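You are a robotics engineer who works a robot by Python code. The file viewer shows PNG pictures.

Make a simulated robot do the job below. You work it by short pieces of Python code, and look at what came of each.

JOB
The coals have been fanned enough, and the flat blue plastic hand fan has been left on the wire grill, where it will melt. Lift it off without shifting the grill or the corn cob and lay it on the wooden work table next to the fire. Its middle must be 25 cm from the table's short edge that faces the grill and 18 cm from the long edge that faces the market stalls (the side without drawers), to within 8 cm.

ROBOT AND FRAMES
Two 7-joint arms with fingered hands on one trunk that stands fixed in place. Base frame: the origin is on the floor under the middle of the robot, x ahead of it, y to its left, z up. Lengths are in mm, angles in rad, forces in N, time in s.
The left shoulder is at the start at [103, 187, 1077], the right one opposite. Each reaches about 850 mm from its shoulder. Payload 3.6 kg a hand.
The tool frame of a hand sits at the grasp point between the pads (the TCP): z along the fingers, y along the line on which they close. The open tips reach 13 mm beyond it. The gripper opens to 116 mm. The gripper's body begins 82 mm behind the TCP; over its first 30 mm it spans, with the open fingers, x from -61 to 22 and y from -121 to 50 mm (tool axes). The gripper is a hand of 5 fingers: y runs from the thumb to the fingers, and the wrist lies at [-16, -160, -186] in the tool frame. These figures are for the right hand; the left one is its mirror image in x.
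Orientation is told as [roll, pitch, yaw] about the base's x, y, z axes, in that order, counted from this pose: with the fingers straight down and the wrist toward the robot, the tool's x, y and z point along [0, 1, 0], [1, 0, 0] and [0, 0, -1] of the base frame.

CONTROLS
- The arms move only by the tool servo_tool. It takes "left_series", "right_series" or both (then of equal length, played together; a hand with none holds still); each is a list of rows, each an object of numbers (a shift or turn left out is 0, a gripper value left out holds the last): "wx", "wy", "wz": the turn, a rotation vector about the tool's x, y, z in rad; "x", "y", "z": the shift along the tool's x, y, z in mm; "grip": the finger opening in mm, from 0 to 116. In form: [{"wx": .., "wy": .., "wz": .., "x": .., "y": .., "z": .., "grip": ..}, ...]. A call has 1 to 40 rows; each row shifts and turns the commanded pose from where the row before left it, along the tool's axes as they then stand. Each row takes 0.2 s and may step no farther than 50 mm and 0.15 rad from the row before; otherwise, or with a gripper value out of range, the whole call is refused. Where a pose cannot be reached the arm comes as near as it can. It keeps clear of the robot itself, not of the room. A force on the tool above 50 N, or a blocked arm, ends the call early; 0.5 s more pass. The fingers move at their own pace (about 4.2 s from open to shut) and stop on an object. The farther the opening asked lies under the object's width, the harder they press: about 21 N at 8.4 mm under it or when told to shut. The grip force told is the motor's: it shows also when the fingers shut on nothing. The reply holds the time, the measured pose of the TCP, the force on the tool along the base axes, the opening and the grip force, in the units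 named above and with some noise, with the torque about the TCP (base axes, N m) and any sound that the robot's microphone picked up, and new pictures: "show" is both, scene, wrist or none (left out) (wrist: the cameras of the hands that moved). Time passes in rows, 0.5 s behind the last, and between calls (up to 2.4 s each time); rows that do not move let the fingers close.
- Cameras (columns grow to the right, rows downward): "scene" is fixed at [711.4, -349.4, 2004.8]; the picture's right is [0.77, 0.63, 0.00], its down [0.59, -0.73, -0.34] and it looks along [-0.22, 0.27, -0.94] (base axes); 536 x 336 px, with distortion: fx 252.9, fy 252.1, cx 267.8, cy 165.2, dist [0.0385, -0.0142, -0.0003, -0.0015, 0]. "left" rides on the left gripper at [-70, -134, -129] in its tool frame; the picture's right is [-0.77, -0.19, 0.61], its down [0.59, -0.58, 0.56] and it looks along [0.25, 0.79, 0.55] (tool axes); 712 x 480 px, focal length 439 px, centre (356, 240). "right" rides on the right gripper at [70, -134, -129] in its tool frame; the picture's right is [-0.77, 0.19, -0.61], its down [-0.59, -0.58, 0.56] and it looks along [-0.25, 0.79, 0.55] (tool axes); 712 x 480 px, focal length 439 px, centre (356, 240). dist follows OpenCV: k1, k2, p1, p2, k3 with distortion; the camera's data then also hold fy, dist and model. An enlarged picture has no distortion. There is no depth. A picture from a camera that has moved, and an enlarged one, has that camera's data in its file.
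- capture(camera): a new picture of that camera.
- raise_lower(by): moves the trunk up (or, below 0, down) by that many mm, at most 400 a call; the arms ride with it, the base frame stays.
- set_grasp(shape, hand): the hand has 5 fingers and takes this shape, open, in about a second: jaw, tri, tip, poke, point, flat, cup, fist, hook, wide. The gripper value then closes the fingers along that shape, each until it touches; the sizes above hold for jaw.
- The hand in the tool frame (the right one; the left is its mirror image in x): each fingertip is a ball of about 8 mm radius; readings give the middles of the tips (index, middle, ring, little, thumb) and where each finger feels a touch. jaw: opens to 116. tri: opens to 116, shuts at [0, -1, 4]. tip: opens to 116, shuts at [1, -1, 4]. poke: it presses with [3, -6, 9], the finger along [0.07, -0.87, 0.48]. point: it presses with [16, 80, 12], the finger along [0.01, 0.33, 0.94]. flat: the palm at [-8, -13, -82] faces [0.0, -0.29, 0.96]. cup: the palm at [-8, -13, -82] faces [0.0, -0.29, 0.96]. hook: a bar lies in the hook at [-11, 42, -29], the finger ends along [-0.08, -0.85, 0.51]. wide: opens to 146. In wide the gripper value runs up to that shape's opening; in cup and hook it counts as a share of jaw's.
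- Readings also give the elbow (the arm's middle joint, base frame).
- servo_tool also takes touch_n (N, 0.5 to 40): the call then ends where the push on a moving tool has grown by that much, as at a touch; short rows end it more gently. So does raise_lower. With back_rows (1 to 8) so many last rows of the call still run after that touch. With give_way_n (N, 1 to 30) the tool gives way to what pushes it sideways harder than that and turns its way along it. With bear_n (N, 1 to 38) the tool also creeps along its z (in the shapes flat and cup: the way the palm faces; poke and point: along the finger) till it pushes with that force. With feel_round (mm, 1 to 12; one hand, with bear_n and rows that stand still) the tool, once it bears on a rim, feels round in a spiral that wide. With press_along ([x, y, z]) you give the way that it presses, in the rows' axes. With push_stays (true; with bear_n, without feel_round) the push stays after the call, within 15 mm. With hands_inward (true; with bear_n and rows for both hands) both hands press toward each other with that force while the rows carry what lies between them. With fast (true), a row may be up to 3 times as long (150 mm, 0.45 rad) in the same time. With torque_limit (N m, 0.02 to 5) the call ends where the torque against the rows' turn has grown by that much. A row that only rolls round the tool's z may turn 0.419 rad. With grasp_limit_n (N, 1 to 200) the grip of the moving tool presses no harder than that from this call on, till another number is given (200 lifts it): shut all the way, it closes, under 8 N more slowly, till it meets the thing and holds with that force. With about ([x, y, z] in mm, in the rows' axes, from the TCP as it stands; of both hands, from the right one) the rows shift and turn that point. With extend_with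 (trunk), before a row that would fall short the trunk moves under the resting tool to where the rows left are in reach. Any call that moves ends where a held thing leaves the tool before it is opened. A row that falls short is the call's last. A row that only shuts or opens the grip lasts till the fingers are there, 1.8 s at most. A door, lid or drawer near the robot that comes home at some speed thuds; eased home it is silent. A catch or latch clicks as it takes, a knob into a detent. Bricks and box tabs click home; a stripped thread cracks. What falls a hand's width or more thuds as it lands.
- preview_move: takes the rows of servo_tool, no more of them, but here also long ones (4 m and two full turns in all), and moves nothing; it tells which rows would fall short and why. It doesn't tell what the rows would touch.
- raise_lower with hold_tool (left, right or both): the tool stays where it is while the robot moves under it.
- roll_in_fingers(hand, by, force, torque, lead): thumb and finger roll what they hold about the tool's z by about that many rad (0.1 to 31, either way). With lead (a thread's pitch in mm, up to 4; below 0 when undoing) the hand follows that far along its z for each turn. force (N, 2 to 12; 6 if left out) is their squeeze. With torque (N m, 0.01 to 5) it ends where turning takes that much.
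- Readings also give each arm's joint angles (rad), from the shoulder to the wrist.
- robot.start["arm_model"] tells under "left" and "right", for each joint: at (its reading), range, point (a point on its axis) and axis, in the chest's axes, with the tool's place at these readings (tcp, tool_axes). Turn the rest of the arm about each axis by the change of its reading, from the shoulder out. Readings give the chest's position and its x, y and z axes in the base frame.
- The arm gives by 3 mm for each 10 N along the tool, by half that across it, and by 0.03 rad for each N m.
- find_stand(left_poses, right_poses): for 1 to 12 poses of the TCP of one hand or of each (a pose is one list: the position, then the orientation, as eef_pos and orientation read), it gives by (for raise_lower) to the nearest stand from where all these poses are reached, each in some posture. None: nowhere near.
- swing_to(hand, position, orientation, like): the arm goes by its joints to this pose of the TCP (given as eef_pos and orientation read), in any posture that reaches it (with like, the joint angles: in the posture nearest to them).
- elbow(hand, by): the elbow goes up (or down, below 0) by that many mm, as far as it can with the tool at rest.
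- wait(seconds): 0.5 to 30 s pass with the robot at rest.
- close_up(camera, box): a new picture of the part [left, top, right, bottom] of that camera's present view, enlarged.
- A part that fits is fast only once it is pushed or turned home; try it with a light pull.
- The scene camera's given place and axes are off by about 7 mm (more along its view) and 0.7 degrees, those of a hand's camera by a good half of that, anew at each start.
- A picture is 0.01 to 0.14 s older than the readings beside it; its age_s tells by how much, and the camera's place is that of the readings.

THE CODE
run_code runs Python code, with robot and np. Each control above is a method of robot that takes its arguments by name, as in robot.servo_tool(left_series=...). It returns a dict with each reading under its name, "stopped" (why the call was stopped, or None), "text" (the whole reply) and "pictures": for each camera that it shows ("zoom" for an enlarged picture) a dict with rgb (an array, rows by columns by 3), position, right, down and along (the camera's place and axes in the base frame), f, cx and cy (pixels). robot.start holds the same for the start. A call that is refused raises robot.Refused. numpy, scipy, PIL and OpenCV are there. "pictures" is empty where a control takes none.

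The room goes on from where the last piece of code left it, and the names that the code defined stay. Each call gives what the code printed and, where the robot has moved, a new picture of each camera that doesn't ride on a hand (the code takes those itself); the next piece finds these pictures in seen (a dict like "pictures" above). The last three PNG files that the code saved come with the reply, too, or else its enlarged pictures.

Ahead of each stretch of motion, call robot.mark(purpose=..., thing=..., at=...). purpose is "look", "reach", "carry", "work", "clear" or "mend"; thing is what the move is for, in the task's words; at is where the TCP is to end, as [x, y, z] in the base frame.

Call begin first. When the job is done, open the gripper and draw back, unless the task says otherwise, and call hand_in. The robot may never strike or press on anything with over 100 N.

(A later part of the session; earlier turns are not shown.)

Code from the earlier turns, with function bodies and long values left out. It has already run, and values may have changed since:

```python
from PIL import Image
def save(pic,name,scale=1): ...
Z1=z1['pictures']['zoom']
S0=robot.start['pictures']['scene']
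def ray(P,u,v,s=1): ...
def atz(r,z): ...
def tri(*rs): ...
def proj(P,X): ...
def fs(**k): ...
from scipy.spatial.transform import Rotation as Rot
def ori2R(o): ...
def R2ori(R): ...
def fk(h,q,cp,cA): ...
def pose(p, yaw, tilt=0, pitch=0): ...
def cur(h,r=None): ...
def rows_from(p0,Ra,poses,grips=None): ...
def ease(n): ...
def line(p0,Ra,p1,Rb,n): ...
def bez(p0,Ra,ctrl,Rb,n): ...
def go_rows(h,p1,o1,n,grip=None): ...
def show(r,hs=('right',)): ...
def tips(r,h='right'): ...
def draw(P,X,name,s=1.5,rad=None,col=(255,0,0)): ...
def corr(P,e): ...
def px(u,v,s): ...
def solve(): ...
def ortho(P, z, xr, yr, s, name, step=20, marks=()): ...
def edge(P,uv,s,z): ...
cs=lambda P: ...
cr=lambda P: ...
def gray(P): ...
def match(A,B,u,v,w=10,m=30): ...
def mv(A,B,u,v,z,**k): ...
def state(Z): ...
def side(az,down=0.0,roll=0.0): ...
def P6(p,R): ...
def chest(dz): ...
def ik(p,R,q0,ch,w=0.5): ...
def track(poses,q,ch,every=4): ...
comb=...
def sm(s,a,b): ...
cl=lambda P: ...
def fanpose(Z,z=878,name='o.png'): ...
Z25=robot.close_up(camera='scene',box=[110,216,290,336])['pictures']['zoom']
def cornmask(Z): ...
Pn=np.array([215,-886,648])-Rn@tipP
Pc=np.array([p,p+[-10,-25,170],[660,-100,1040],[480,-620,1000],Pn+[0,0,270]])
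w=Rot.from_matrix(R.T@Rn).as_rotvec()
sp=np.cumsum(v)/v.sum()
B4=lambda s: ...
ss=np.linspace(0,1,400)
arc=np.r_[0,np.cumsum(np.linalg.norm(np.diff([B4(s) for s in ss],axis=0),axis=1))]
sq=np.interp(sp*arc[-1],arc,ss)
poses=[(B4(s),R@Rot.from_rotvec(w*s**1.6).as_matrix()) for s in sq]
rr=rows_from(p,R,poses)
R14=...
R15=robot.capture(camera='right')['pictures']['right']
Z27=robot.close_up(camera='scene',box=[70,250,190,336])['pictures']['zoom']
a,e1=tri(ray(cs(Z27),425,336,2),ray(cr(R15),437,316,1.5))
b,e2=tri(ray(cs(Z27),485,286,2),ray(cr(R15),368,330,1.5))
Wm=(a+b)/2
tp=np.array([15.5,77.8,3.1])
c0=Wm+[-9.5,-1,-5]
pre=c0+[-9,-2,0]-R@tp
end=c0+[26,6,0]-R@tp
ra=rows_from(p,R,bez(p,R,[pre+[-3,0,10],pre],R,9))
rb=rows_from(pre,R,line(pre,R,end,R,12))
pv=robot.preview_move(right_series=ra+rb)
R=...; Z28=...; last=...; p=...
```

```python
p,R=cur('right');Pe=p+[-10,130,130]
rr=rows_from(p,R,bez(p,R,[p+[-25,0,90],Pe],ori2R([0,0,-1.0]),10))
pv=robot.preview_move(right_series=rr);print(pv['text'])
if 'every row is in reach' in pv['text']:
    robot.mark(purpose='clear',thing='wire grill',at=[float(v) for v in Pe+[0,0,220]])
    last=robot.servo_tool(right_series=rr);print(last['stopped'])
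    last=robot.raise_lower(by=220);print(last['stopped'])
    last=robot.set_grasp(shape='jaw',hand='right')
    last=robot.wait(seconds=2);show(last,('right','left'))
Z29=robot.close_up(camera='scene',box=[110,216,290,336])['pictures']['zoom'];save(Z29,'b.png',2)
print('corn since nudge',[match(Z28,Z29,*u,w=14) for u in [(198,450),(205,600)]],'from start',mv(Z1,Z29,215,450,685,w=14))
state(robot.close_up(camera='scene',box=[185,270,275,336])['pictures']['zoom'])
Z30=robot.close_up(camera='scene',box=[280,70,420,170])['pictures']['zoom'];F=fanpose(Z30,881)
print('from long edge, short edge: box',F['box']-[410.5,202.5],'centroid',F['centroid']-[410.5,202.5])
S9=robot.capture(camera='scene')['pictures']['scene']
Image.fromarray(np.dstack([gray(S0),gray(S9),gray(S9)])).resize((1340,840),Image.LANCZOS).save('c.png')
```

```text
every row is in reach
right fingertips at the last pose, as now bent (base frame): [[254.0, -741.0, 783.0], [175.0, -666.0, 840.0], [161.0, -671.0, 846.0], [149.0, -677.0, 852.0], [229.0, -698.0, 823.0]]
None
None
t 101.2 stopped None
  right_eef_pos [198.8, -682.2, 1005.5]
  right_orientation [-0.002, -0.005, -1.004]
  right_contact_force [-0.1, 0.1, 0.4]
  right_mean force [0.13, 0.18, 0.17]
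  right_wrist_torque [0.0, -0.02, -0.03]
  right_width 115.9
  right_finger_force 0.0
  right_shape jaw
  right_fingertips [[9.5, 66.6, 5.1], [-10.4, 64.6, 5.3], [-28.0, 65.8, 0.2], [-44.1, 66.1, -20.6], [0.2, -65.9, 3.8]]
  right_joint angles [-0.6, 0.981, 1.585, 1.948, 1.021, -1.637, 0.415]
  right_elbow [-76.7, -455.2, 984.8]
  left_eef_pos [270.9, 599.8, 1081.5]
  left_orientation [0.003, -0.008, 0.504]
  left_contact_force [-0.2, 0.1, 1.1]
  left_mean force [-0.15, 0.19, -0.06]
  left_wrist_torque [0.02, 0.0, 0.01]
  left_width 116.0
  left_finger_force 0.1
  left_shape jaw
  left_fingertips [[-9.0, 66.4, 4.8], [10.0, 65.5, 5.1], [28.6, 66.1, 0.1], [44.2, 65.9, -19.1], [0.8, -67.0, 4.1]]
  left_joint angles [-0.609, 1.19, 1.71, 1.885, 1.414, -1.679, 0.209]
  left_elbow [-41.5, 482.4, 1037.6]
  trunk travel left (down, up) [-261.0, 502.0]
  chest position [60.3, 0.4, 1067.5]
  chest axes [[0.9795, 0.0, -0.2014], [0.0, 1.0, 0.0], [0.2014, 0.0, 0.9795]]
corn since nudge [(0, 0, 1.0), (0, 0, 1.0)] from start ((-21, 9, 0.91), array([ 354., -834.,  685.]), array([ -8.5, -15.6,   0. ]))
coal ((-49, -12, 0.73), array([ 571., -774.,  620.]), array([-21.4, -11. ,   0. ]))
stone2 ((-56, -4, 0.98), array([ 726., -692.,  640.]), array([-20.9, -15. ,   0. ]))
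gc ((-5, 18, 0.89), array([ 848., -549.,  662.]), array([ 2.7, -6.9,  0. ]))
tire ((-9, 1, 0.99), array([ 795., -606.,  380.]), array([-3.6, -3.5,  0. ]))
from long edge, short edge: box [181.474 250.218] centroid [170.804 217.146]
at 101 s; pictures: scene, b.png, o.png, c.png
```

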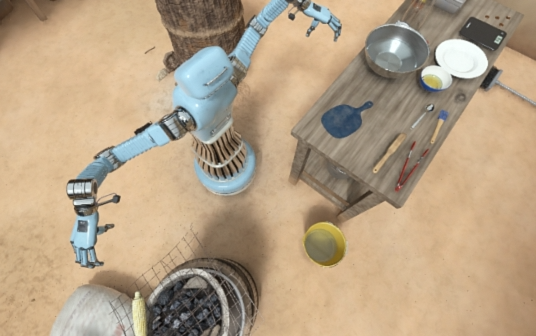

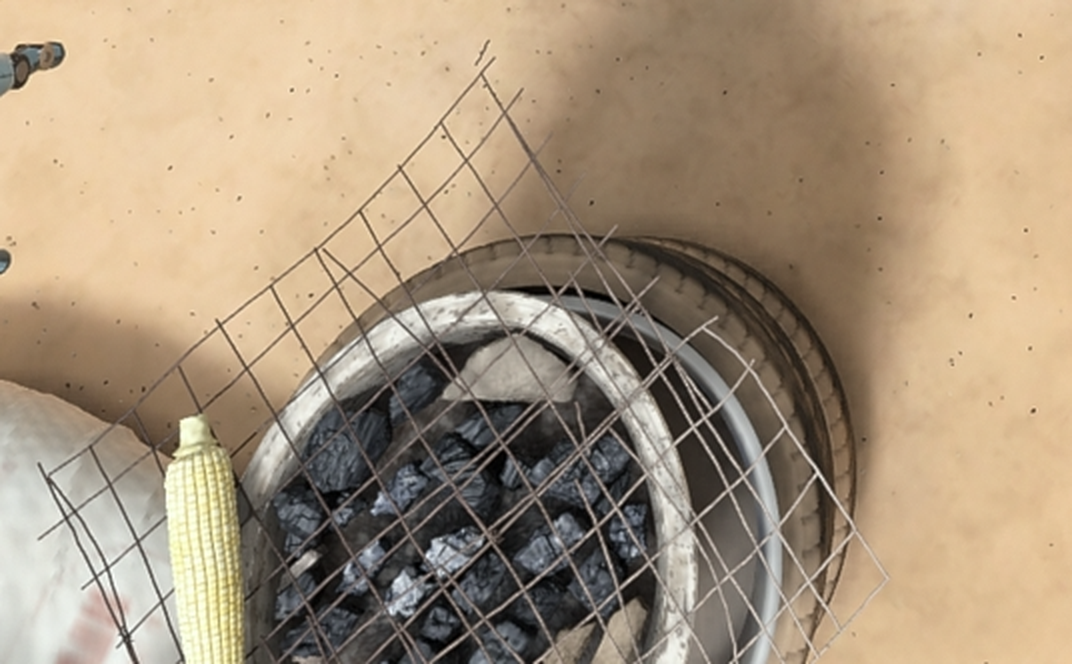

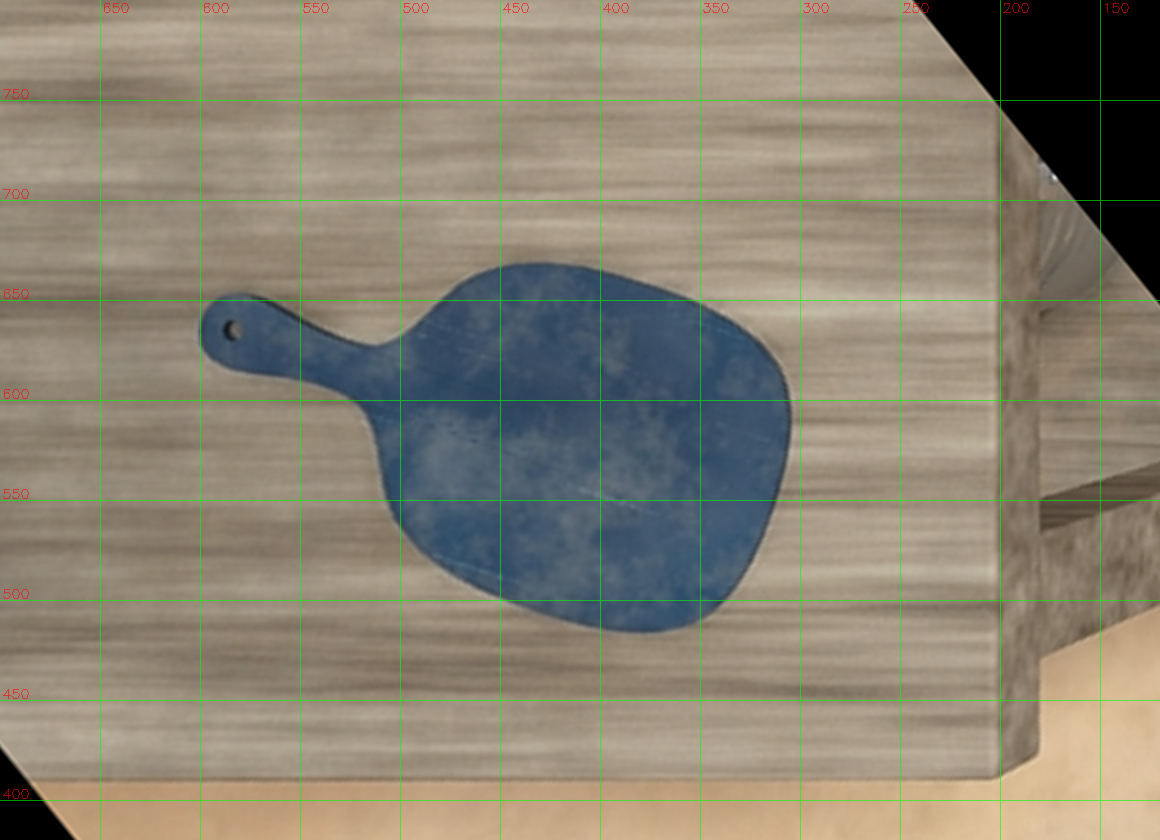

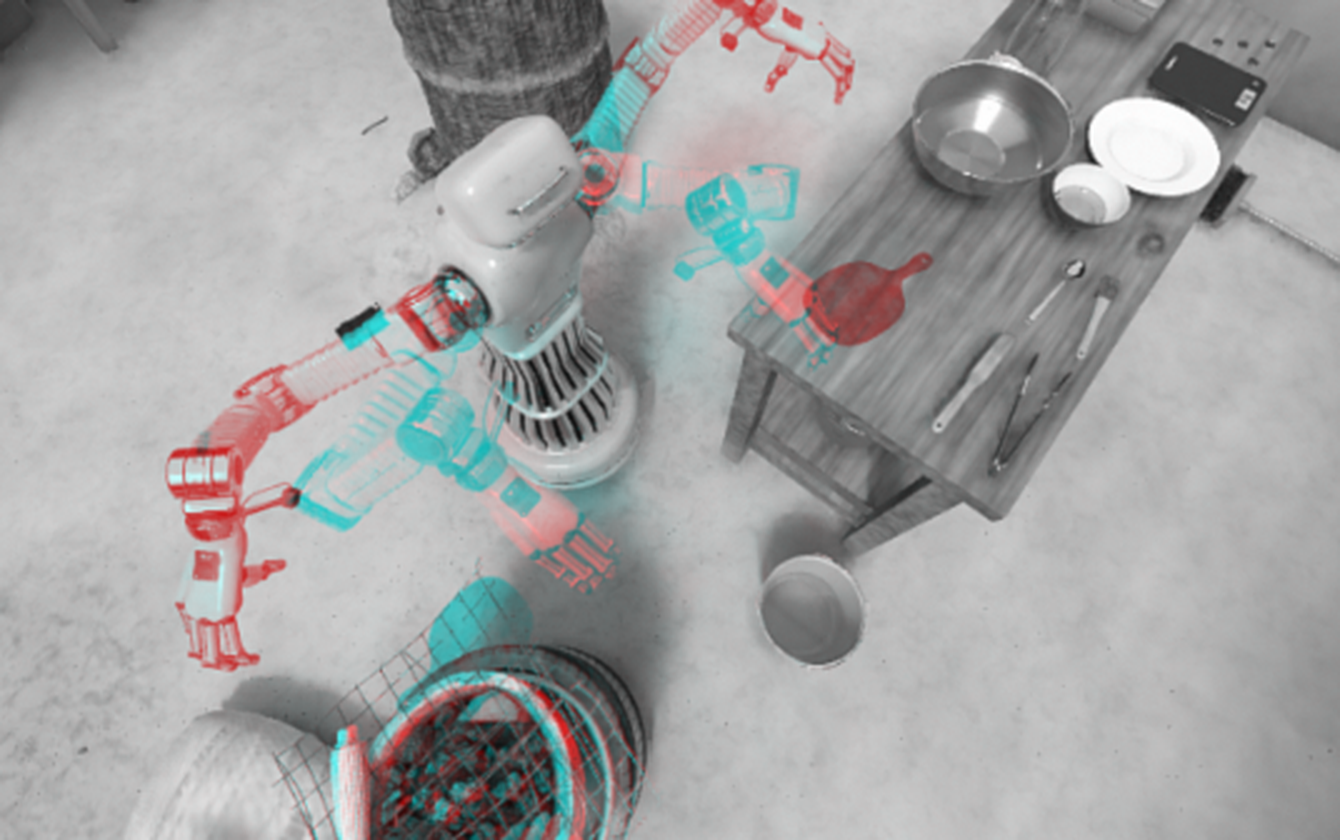

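Request:
hand_in()

```text
Handed in.
```

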